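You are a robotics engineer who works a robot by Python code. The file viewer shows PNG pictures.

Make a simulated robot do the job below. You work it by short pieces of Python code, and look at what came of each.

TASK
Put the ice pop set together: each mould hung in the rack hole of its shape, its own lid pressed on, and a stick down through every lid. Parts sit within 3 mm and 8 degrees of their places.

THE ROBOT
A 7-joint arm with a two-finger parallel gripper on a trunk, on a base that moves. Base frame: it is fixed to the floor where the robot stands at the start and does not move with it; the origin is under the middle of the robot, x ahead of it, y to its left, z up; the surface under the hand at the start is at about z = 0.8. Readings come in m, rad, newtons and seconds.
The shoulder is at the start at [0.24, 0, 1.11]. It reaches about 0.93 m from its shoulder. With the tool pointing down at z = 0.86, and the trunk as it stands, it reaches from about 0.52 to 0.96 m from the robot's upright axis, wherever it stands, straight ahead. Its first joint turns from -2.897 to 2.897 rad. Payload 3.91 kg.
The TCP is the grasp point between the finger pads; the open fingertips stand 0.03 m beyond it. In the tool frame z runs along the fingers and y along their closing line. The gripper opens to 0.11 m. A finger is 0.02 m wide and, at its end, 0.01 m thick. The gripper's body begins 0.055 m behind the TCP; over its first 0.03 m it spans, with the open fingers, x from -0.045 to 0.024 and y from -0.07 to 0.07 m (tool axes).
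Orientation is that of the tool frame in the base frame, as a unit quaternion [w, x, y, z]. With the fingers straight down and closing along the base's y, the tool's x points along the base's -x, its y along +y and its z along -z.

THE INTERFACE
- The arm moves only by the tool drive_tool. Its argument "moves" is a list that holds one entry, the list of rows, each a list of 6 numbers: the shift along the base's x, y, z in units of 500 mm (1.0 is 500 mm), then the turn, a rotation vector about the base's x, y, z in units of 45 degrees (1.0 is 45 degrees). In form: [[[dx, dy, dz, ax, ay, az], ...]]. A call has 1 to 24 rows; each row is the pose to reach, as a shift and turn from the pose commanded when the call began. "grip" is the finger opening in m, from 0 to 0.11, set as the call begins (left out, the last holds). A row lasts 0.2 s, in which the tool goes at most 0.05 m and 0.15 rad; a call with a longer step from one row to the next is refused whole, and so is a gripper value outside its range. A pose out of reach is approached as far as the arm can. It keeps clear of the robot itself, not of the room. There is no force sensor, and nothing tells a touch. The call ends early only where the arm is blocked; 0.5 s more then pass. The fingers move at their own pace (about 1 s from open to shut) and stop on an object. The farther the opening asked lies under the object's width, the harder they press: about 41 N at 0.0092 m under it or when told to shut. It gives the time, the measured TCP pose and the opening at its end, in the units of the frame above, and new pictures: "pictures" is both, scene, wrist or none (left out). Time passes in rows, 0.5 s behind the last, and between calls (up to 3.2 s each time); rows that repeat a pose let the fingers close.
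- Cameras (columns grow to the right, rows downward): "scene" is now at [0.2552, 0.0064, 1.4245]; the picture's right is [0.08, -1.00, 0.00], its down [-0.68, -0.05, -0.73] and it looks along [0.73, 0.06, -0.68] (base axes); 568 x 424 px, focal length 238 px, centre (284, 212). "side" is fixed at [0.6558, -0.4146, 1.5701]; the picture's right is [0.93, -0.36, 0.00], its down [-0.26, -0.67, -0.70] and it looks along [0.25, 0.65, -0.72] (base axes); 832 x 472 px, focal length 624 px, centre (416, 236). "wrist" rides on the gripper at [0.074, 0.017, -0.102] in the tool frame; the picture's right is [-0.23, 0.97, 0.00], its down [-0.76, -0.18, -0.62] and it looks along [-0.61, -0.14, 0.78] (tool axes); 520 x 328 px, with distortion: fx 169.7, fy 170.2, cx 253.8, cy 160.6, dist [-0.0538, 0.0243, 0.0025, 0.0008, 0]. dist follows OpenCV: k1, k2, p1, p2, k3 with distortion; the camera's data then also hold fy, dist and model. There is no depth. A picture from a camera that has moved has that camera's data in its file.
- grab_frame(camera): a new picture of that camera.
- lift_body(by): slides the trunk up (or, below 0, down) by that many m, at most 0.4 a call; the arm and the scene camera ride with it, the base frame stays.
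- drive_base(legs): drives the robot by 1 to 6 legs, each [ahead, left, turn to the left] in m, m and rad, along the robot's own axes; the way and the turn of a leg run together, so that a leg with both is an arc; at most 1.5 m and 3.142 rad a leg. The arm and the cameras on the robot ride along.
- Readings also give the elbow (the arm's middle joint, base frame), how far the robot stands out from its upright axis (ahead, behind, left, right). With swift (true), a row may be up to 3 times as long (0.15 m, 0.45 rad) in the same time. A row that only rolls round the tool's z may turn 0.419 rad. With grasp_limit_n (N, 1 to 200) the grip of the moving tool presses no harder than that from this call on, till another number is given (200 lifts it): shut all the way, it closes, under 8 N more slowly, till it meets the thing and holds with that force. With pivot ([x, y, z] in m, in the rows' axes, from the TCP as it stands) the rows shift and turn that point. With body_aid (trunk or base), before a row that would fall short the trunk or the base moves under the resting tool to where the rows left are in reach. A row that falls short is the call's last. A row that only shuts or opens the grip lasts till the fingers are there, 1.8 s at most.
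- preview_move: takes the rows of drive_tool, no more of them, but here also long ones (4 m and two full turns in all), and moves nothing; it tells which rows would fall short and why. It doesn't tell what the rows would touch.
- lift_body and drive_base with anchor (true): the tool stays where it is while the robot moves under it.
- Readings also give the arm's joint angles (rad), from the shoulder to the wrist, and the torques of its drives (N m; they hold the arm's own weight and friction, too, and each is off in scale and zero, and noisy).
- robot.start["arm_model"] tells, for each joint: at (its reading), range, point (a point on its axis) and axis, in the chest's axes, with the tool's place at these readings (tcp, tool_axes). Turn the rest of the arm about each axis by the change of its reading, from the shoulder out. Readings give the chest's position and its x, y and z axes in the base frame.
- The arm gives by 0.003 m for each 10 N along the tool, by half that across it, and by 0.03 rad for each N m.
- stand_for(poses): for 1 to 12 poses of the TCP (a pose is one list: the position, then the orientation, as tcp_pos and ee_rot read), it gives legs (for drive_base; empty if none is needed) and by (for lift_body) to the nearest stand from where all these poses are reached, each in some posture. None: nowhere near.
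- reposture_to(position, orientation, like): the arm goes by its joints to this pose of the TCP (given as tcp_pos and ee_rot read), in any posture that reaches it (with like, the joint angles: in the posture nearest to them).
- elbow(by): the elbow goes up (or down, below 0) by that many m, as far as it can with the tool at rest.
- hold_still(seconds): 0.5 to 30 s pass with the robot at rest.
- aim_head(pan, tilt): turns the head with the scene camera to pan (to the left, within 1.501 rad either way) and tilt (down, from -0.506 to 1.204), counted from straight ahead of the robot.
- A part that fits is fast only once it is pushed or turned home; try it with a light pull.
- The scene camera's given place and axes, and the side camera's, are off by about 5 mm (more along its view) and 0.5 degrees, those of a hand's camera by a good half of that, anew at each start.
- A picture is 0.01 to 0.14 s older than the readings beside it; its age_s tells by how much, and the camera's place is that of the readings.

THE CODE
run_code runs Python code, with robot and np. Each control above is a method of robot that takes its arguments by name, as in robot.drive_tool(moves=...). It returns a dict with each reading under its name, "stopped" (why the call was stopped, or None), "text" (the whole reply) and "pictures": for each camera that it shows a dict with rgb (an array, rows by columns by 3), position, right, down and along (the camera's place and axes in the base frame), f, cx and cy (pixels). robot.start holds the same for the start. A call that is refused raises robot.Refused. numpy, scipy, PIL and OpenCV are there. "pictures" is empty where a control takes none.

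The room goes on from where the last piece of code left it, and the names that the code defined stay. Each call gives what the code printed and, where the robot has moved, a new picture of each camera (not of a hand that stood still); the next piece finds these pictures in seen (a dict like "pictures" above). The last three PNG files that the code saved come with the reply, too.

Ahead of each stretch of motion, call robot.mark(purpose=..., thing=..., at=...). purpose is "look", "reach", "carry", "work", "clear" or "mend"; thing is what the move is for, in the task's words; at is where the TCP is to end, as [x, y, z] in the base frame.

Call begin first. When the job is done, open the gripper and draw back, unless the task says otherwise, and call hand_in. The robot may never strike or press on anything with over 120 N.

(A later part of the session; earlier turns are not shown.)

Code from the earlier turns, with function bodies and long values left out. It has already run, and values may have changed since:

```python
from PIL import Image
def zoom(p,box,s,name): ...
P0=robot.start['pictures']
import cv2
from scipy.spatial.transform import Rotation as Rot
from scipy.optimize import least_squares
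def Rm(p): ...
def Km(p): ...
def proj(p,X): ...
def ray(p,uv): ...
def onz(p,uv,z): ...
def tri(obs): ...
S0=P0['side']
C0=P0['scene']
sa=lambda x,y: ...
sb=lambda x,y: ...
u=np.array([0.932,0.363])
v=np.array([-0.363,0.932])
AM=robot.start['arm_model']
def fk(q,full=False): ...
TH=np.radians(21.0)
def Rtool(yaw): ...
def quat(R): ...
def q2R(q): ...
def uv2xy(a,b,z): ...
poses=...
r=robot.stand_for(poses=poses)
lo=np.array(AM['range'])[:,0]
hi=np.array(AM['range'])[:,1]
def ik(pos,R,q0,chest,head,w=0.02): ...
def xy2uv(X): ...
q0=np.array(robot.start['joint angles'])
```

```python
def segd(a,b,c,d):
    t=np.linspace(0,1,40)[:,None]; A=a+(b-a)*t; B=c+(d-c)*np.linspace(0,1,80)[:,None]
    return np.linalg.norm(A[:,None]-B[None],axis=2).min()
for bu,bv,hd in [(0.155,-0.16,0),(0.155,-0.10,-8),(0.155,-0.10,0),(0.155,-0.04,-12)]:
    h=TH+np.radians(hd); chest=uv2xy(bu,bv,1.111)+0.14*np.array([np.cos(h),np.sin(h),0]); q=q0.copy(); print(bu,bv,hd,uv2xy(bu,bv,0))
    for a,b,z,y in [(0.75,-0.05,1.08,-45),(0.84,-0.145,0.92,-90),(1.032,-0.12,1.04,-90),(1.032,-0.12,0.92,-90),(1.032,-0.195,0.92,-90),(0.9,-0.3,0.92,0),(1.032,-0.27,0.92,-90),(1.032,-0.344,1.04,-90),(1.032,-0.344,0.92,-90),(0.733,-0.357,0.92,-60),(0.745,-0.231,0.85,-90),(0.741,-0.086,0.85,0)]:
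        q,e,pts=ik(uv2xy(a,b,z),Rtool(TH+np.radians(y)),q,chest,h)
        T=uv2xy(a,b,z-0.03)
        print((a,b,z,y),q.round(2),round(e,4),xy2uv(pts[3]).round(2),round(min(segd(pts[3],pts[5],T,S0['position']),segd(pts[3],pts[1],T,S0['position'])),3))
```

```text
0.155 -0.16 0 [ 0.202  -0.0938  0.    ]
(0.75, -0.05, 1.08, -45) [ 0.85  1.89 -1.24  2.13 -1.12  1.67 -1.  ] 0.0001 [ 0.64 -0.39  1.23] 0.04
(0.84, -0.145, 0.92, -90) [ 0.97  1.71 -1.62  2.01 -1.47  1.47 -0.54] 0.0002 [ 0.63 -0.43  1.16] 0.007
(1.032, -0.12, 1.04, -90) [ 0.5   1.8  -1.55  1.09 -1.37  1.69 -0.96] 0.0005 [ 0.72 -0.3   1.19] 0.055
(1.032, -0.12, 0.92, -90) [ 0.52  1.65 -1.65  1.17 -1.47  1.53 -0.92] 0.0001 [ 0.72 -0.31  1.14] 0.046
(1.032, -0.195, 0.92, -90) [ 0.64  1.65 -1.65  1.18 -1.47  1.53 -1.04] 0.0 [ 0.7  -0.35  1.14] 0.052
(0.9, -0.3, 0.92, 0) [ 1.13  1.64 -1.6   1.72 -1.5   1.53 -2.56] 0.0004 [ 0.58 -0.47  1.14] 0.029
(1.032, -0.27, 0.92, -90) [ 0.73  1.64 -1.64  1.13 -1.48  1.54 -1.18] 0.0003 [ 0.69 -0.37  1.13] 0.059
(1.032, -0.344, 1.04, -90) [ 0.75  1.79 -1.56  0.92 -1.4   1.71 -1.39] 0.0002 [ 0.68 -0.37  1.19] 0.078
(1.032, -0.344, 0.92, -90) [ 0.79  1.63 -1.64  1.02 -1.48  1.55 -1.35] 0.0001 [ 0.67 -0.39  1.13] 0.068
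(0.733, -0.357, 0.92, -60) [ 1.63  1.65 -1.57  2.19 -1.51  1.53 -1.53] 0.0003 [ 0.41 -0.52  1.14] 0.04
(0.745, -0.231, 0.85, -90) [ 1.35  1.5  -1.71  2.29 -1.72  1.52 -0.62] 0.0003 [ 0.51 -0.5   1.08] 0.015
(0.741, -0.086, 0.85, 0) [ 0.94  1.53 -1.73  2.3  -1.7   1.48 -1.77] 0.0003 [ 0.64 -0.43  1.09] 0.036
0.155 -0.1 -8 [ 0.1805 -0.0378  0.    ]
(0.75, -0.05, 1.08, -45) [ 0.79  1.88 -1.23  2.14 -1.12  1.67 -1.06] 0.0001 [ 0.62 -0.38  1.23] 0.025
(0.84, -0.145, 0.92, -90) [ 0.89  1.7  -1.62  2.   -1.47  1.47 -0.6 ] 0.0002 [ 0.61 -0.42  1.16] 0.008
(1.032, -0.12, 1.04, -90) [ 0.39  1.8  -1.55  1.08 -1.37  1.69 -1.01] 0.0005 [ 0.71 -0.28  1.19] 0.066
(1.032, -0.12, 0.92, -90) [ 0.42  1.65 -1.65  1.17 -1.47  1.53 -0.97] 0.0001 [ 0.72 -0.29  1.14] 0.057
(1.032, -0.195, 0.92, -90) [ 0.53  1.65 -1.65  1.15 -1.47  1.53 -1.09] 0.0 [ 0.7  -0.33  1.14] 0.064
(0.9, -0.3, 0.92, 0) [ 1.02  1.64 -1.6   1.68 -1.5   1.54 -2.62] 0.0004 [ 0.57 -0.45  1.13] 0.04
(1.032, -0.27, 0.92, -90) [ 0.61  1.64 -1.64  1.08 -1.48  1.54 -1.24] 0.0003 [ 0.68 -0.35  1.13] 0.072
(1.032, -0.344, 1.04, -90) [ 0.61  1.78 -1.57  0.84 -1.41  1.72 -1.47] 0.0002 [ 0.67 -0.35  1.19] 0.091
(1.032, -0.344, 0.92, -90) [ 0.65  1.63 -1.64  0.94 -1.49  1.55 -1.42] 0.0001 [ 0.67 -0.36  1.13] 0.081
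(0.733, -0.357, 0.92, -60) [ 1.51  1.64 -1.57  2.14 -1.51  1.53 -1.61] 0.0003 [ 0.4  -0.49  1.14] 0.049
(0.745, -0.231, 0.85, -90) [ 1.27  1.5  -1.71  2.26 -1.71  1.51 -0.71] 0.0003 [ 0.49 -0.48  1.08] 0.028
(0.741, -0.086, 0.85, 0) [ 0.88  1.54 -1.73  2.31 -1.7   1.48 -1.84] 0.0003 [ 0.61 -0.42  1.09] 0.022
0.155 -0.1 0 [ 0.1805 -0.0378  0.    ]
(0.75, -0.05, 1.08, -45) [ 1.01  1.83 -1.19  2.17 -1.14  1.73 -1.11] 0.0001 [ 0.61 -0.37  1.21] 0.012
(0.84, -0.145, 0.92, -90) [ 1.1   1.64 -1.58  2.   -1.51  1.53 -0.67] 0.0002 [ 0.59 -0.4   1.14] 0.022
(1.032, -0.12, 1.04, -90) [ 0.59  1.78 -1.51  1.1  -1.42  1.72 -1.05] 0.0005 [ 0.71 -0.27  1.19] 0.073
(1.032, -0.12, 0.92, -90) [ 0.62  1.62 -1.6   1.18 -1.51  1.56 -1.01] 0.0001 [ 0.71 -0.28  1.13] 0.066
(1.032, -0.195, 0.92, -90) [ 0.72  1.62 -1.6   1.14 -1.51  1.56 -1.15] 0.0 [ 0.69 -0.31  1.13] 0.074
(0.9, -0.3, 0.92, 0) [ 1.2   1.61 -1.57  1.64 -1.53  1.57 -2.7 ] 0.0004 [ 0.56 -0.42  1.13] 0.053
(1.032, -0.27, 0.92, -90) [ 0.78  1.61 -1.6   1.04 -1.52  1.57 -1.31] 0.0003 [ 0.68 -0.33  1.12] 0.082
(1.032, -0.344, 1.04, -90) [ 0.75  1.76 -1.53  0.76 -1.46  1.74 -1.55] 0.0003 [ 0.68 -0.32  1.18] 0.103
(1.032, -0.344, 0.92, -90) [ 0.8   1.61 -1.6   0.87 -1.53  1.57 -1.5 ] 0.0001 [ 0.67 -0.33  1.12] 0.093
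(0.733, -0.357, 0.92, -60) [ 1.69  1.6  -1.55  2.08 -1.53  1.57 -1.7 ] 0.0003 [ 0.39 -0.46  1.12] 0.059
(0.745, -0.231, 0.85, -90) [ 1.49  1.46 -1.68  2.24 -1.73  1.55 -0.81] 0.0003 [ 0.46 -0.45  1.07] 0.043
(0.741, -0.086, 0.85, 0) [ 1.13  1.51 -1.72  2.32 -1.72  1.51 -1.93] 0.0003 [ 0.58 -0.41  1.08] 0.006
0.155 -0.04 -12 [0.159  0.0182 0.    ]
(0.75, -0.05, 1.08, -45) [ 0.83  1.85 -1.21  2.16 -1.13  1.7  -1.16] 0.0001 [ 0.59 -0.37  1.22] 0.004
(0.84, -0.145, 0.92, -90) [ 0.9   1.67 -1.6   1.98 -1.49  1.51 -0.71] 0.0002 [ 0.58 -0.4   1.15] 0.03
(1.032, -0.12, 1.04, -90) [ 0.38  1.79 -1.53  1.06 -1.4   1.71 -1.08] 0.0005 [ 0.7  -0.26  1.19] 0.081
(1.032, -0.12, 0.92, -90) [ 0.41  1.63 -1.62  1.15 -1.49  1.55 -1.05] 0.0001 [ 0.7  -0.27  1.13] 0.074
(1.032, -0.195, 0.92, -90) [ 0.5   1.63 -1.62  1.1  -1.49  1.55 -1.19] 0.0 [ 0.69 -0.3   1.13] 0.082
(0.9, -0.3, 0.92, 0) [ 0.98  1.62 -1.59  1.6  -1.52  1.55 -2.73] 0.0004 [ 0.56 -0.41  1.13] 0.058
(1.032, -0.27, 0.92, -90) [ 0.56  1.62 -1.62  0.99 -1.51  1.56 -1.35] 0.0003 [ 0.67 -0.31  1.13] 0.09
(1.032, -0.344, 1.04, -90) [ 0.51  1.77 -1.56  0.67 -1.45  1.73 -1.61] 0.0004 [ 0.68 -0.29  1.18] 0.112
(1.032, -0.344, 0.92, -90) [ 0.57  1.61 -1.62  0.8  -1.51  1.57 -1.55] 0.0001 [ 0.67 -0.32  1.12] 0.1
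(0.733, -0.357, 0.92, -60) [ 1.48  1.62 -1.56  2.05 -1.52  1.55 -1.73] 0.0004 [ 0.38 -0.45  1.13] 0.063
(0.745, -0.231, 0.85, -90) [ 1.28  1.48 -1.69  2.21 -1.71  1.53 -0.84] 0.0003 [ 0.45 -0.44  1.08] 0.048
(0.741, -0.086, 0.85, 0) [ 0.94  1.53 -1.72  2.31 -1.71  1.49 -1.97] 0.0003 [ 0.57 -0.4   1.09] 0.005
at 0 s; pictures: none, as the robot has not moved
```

```python
d=uv2xy(0.152,-0.095,0)[:2]; th=TH
V=np.array([[np.sin(th)/th,-(1-np.cos(th))/th],[(1-np.cos(th))/th,np.sin(th)/th]])
al=np.linalg.solve(V,d); print(d,al)
robot.mark(purpose="reach",thing="red mould",at=[float(x) for x in uv2xy(0.652,0.149,1.12)])
r=robot.drive_base(legs=[[float(al[0]),float(al[1]),float(th)]]); print(r['text'])
R1=r
```

```text
[ 0.1759 -0.0342] [ 0.1677 -0.0661]
clock: 1.9
tcp_pos: [0.5554, 0.3721, 1.1196]
ee_rot: [0.0, -0.182, 0.983, -0.001]
gripper_width: 0.1103
joint angles: [0.424, 1.936, -1.136, 2.114, -1.031, 1.724, -1.328]
joint torques: [-0.23, 13.03, 4.37, -2.66, 0.27, -0.05, 0.16]
elbow: [0.7346, 0.0653, 1.2561]
trunk travel left (down, up): [-0.625, 0.057]
robot x, y, heading: [0.1742, -0.0321, 0.366]
stands out: [0.627, 0.34, 0.34, 0.34]
chest position: [0.3073, 0.0173, 1.1096]
chest axes: [[0.9336, 0.3583, -0.0005], [-0.3583, 0.9336, -0.0001], [0.0004, 0.0002, 1.0]]
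head pan, tilt: [0.075, 0.75]
at 2 s; pictures: scene, wrist, side
```

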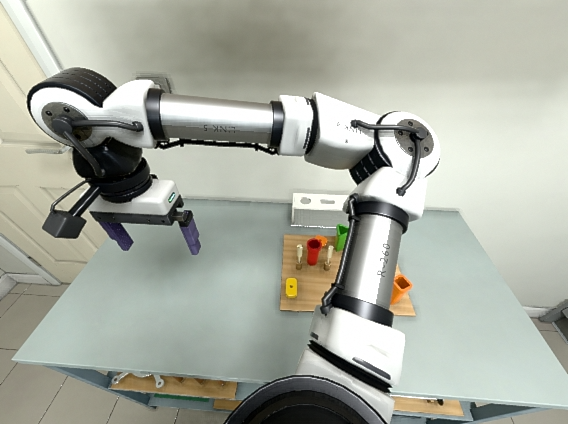

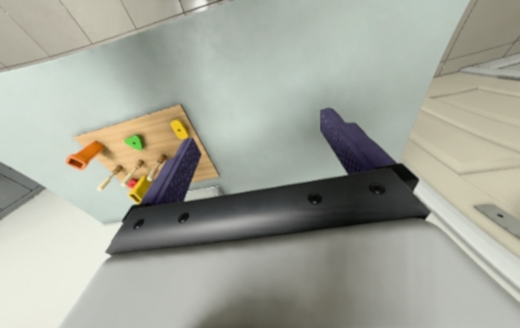

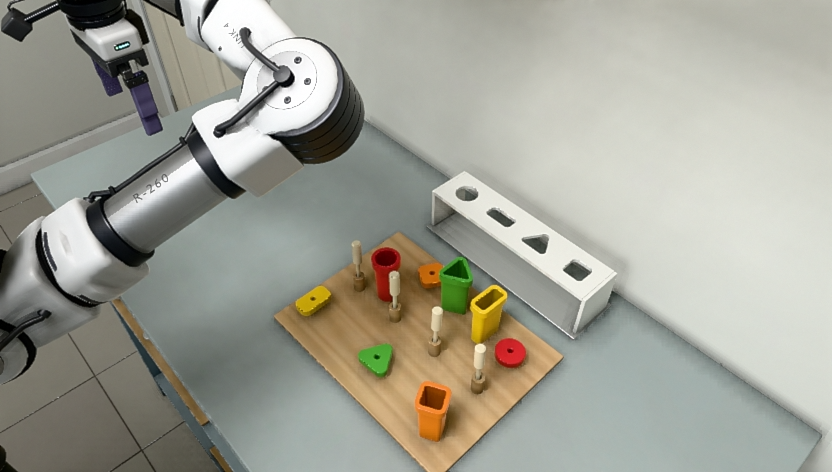

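```python
P1=dict(seen)
from PIL import ImageDraw
def ortho(p,z,u0,u1,v0,v1,res=0.00025,grid=0.01,name=None,label=True):
    # picture: up=+u, left=+v
    us=np.arange(u1,u0,-res); vs=np.arange(v1,v0,-res)
    U,Vv=np.meshgrid(us,vs,indexing='ij')
    X=np.stack([U*np.cos(TH)-Vv*np.sin(TH),U*np.sin(TH)+Vv*np.cos(TH),np.full_like(U,z)],-1).reshape(-1,3)
    m=proj(p,X).reshape(len(us),len(vs),2).astype(np.float32)+np.float32(PXO)
    im=cv2.remap(np.asarray(p['rgb']).astype(np.uint8),m[...,0],m[...,1],cv2.INTER_CUBIC)
    I=Image.fromarray(im); D=ImageDraw.Draw(I)
    if grid:
        for a in np.arange(np.ceil(u0/grid)*grid,u1,grid):
            y=(u1-a)/res; D.line([(0,y),(8,y)],fill=(0,0,255)); D.text((10,y-5),'%.3f'%a,fill=(0,0,255))
        for b in np.arange(np.ceil(v0/grid)*grid,v1,grid):
            x=(v1-b)/res; D.line([(x,0),(x,8)],fill=(0,0,255)); D.text((x-15,10),'%.2f'%b,fill=(0,0,255))
    if name: I.save(name)
    return I
PXO=-0.5
S1=P1['side']
ortho(S1,0.894,0.97,1.09,-0.41,-0.05,name='a.png')
ortho(S1,0.901,0.69,0.95,-0.41,-0.05,name='b.png')
ortho(S1,0.834,0.69,0.95,-0.41,-0.04,name='c.png')
print(P1['scene']['position'],P1['wrist']['position'])
```

```text
[0.4117 0.064  1.4244] [0.4802 0.362  1.2221]
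at 2 s; pictures: a.png, b.png, c.png
```

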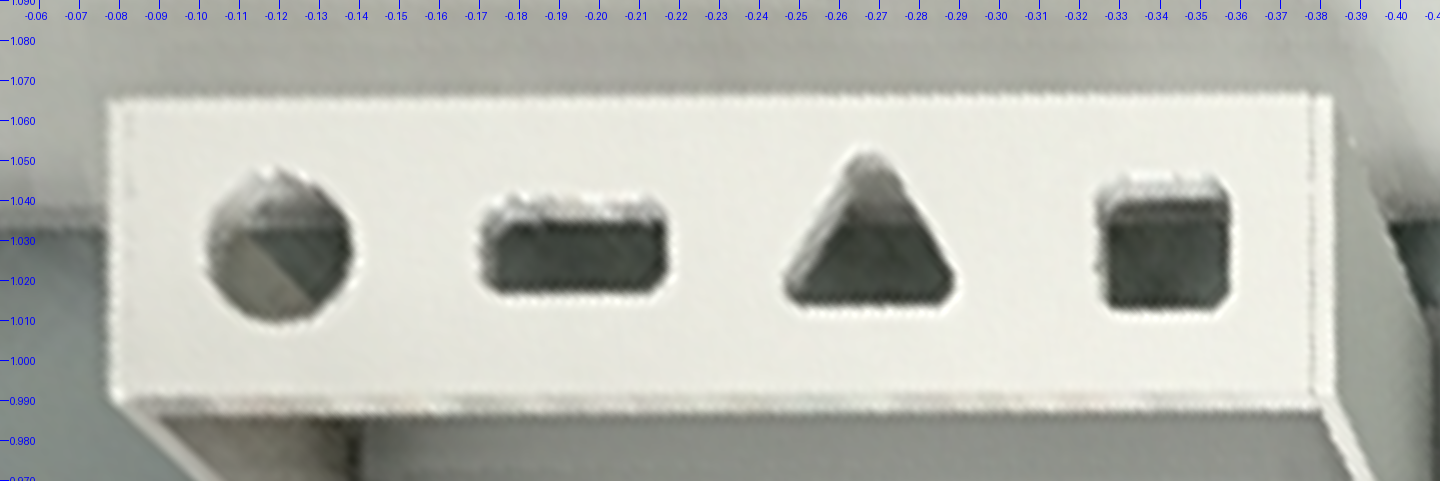

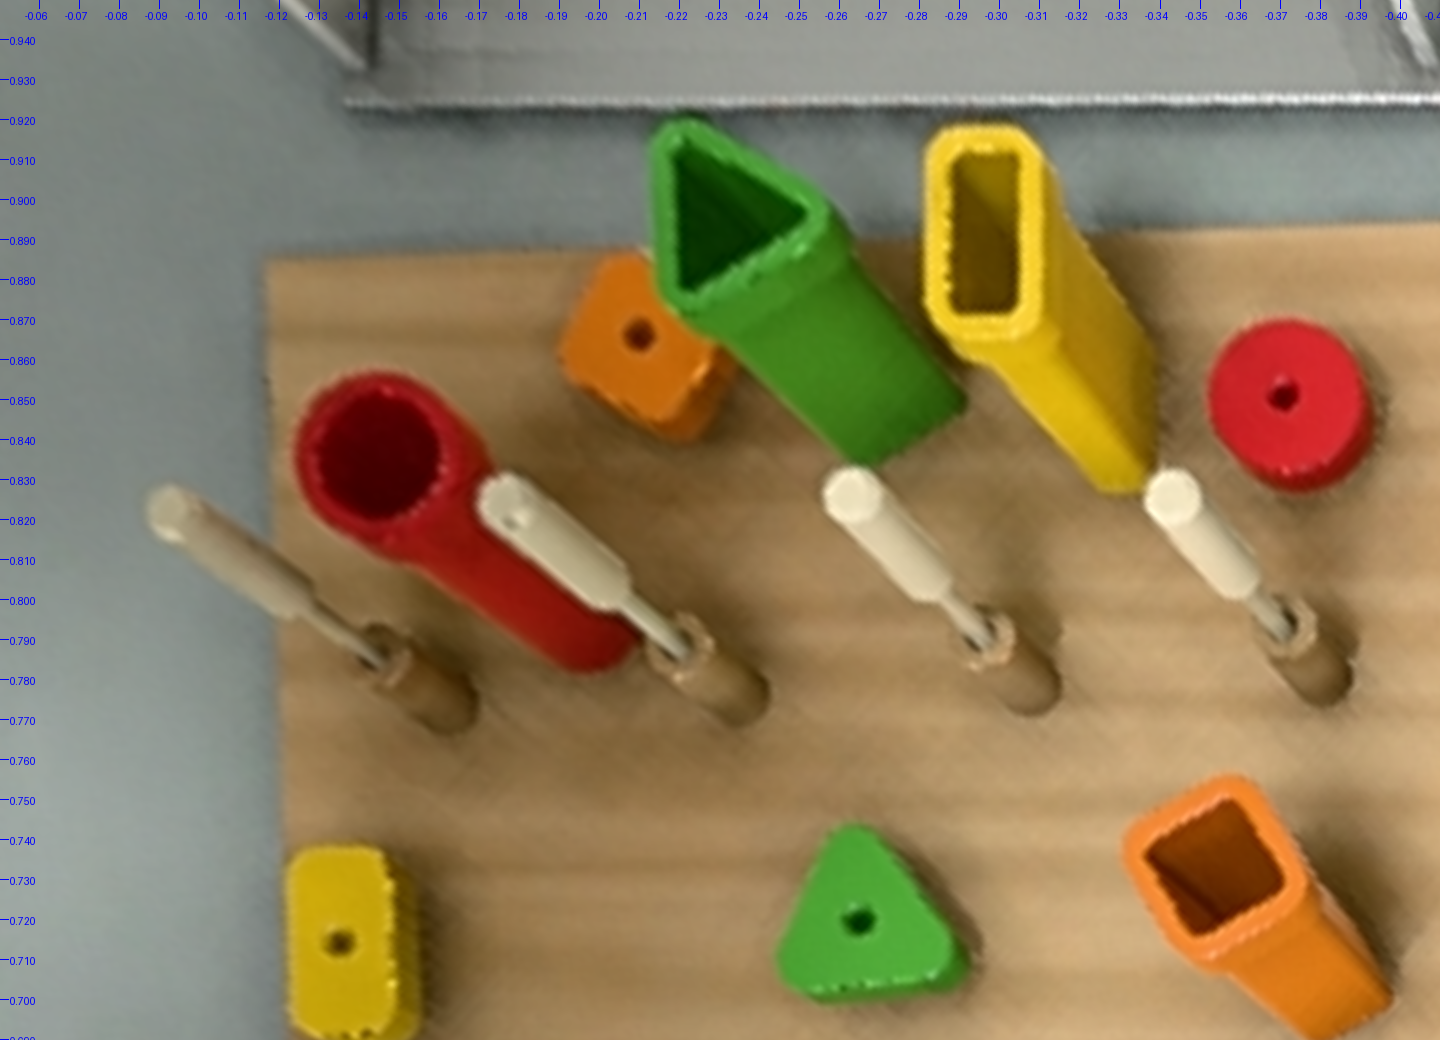

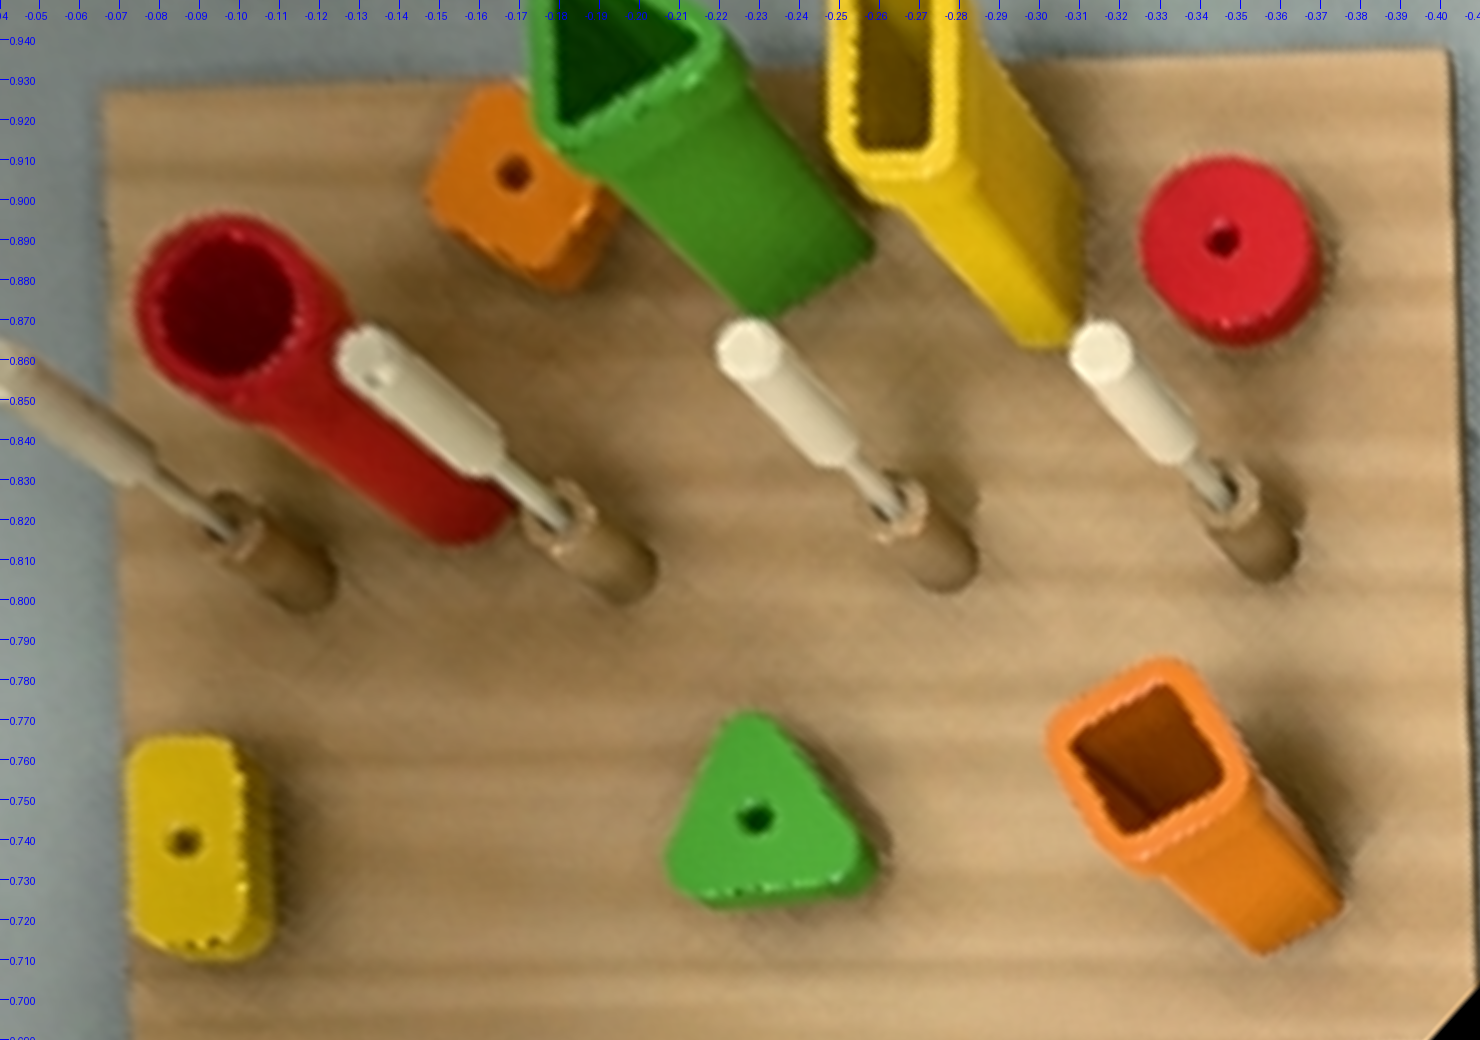

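```python
print(R1['tcp_pos'],R1['ee_rot'])
cmd={'p':np.array(R1['tcp_pos']),'R':q2R(R1['ee_rot'])}
LOG=[]
def Rpsi(psi): return Rtool(TH+np.radians(psi))
def psi_of(R): return np.degrees(np.arctan2(-R[1,0],-R[0,0])-TH)
cmd['psi']=psi_of(cmd['R'])
def smoothpath(W,rad):
    # W: n x 4 (u,v,z,psi); corners rounded by rad
    W=np.array(W,float); out=[W[0]]
    for i in range(1,len(W)-1):
        a,b,c=W[i-1],W[i],W[i+1]; la=np.linalg.norm((b-a)[:3]); lc=np.linalg.norm((c-b)[:3])
        rr=rad[i-1] if hasattr(rad,'__len__') else rad
        p0=b+(a-b)*min(0.5,rr/max(la,1e-9)); p2=b+(c-b)*min(0.5,rr/max(lc,1e-9))
        for t in np.linspace(0,1,15): out.append((1-t)**2*p0+2*t*(1-t)*b+t*t*p2)
    out.append(W[-1]); return np.array(out)
def plan(way,rad=0.03,step=0.044,astep=7.8,first=0.4,last=0.25,hold=0):
    W=[np.r_[xy2uv(cmd['p']),cmd['psi']]]+[np.array(w,float) for w in way]
    P=smoothpath(W,rad); dP=np.diff(P,axis=0)
    s=np.r_[0,np.cumsum(np.maximum(np.linalg.norm(dP[:,:3],axis=1)/step,np.abs(dP[:,3])/astep)+1e-9)]
    n=1
    while True:
        w=np.minimum(1,np.minimum(first+0.4*np.arange(n),(last+0.35*np.arange(n))[::-1]))
        if w.sum()>=s[-1]: break
        n+=1
    ss=np.cumsum(w)/w.sum()*s[-1]
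    Q=np.c_[[np.interp(ss,s,P[:,k]) for k in range(4)]].T
    return np.r_[Q,np.repeat(Q[-1:],hold,0)]
TILT=np.eye(3)
def rows_of(Q):
    rows=[]
    for q in Q:
        dp=uv2xy(*q[:3])-cmd['p']; R=TILT@Rpsi(q[3])
        rv=Rot.from_matrix(R@cmd['R'].T).as_rotvec()
        rows.append([float(x) for x in np.r_[dp/0.5,rv/(np.pi/4)]])
    return rows
def run(Q,grip=None,pictures='both',quiet=False,**kw):
    Q=np.atleast_2d(Q); rows=rows_of(Q); assert len(rows)<=24,len(rows)
    if grip is not None: kw['grip']=float(grip)
    if pictures: kw['pictures']=pictures
    r=robot.drive_tool(moves=[rows],**kw)
    cmd['p']=uv2xy(*Q[-1,:3]);cmd['psi']=Q[-1,3];cmd['R']=TILT@Rpsi(Q[-1,3])
    Rr=q2R(r['ee_rot']); e=xy2uv(np.array(r['tcp_pos'])-cmd['p'])*1000
    er=np.degrees(xy2uv(Rot.from_matrix(Rr@cmd['R'].T).as_rotvec()))
    LOG.append(dict(cmd=Q[-1].copy(),r=r,e=e,er=er))
    print('#%d'%(len(LOG)-1),'t',r['clock'],'cmd',Q[-1],'err mm',e.round(1),'deg',er.round(2),'w',r['gripper_width'],'stop',r['stopped'])
    if not quiet: print('   q',r['joint angles'],'tau',r['joint torques'],'trunk',r['trunk travel left (down, up)'])
    if r['stopped']: print(r['text'])
    return r
def mark(pu,th,q): robot.mark(purpose=pu,thing=th,at=[float(x) for x in uv2xy(*q[:3])])
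def prev(Q): print(robot.preview_move(moves=[rows_of(Q)])['text'])
print(xy2uv(cmd['p']),cmd['psi'])
Q=plan([(0.836,-0.145,1.03,-90),(0.836,-0.145,0.99,-90)],rad=0.04); print(Q); prev(Q)
```

```text
[0.5554, 0.3721, 1.1196] [0.0, -0.182, 0.983, -0.001]
[0.6519 0.1483 1.1196] -0.021240904334138912
[[  0.6578   0.1388   1.1167  -2.9369]
 [  0.6698   0.1198   1.1109  -8.7683]
 [  0.6847   0.0961   1.1036 -16.0575]
 [  0.6996   0.0723   1.0964 -23.3467]
 [  0.7145   0.0485   1.0891 -30.636 ]
 [  0.7294   0.0248   1.0819 -37.9252]
 [  0.7443   0.001    1.0746 -45.2144]
 [  0.7593  -0.0228   1.0673 -52.5036]
 [  0.7742  -0.0465   1.0601 -59.7929]
 [  0.7891  -0.0703   1.0528 -67.0821]
 [  0.804   -0.094    1.0456 -74.3713]
 [  0.8189  -0.1178   1.0381 -81.6605]
 [  0.8331  -0.1404   1.0235 -88.5853]
 [  0.836   -0.145    1.0003 -90.    ]
 [  0.836   -0.145    0.99   -90.    ]]
every row is in reach
at 2 s; pictures: scene, wrist, side
```

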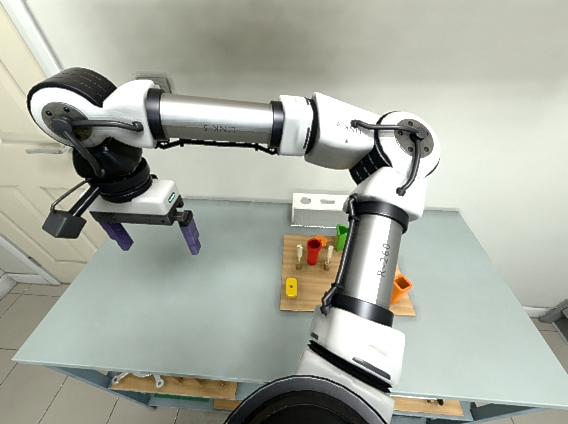

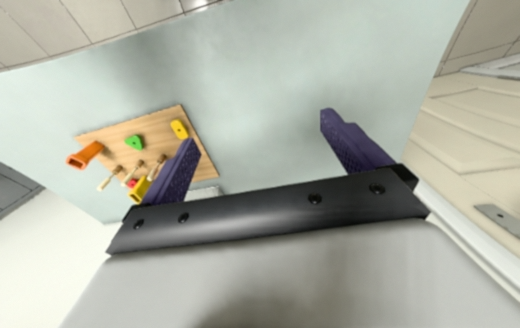

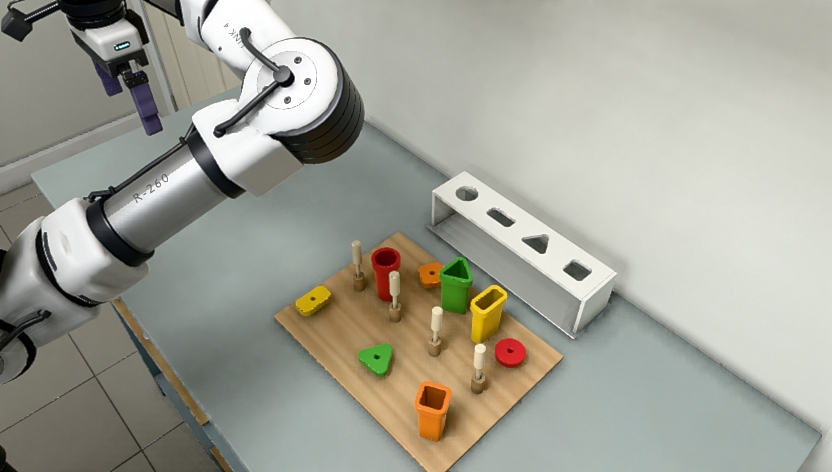

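```python
mark("reach","red mould",(0.836,-0.145,0.92))
r=run(Q,grip=0.062)
zoom(r['pictures']['wrist'],(60,0,480,230),4,'a.png')
```

```text
#0 t 5.2 cmd [  0.836  -0.145   0.99  -90.   ] err mm [0.2 0.4 0.9] deg [ 0.13 -0.19  0.1 ] w 0.0617 stop None
   q [1.126, 1.77, -1.473, 1.979, -1.351, 1.578, -0.707] tau [-0.6, 16.44, 5.48, -0.64, 0.19, -0.09, 0.19] trunk [-0.625, 0.057]
at 5 s; pictures: scene, wrist, side, a.png
```

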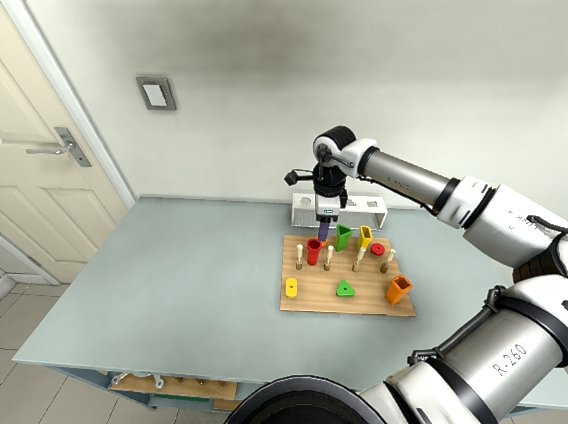

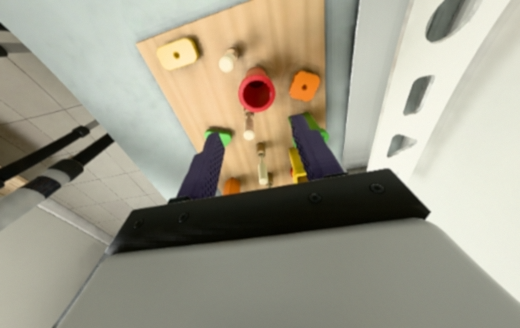

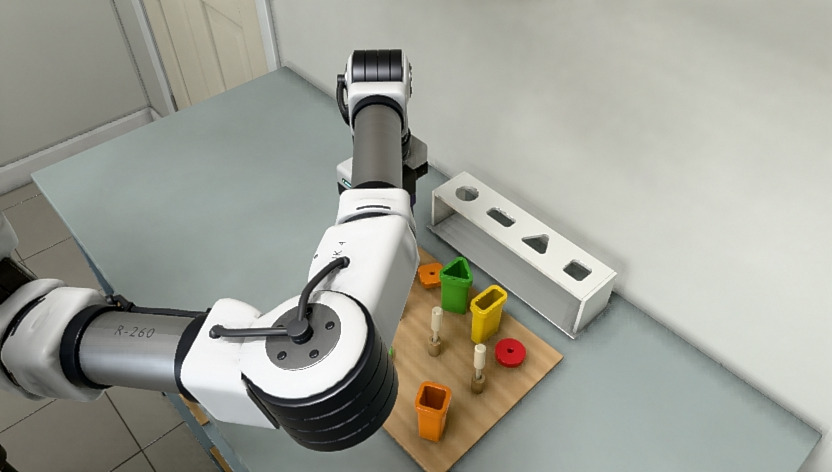

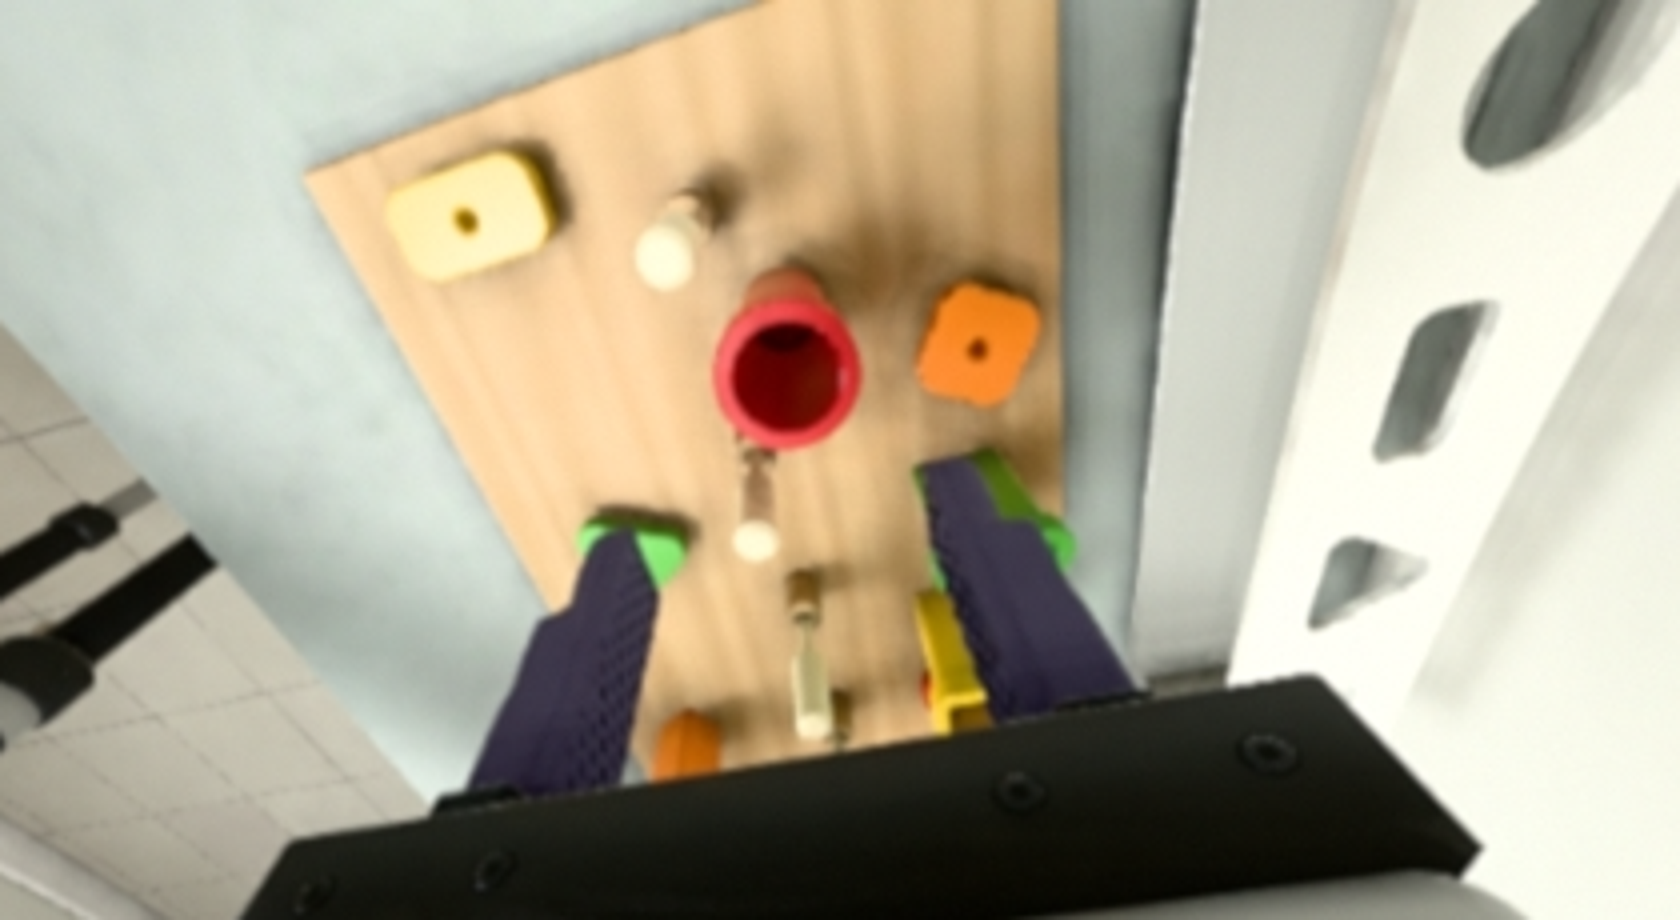

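```python
P2=dict(seen)
def zg(p,box,s,name=None,step=10,curves=None,pts=None,gamma=1.0):
    a=np.asarray(p['rgb']).astype(np.uint8)
    if gamma!=1: a=(255*(a/255.)**gamma).astype(np.uint8)
    box=[int(b) for b in box]
    im=Image.fromarray(a).crop(box); im=im.resize((im.width*s,im.height*s),Image.BICUBIC); D=ImageDraw.Draw(im)
    if step:
        for x in range(-(-box[0]//step)*step,box[2],step): D.line([((x-box[0])*s,0),((x-box[0])*s,7)],fill=(0,0,255)); D.text(((x-box[0])*s+2,7),str(x),fill=(0,0,255))
        for y in range(-(-box[1]//step)*step,box[3],step): D.line([(0,(y-box[1])*s),(7,(y-box[1])*s)],fill=(0,0,255)); D.text((9,(y-box[1])*s-5),str(y),fill=(0,0,255))
    for c in curves or []:
        c=(np.asarray(c)-box[:2])*s; D.line([tuple(x) for x in c],fill=(0,255,255),width=1)
    for c in (pts if pts is not None else []):
        c=(np.asarray(c)-box[:2])*s; D.ellipse([c[0]-1.5,c[1]-1.5,c[0]+1.5,c[1]+1.5],fill=(255,0,255))
    if name: im.save(name)
    return im
zg(P2['scene'],(270,185,430,325),9,'a.png')
zg(P1['wrist'],(55,90,235,215),8,'b.png')
zg(S1,(70,40,190,150),10,'c.png',gamma=0.7)
```

```text
at 5 s; pictures: a.png, b.png, c.png
```

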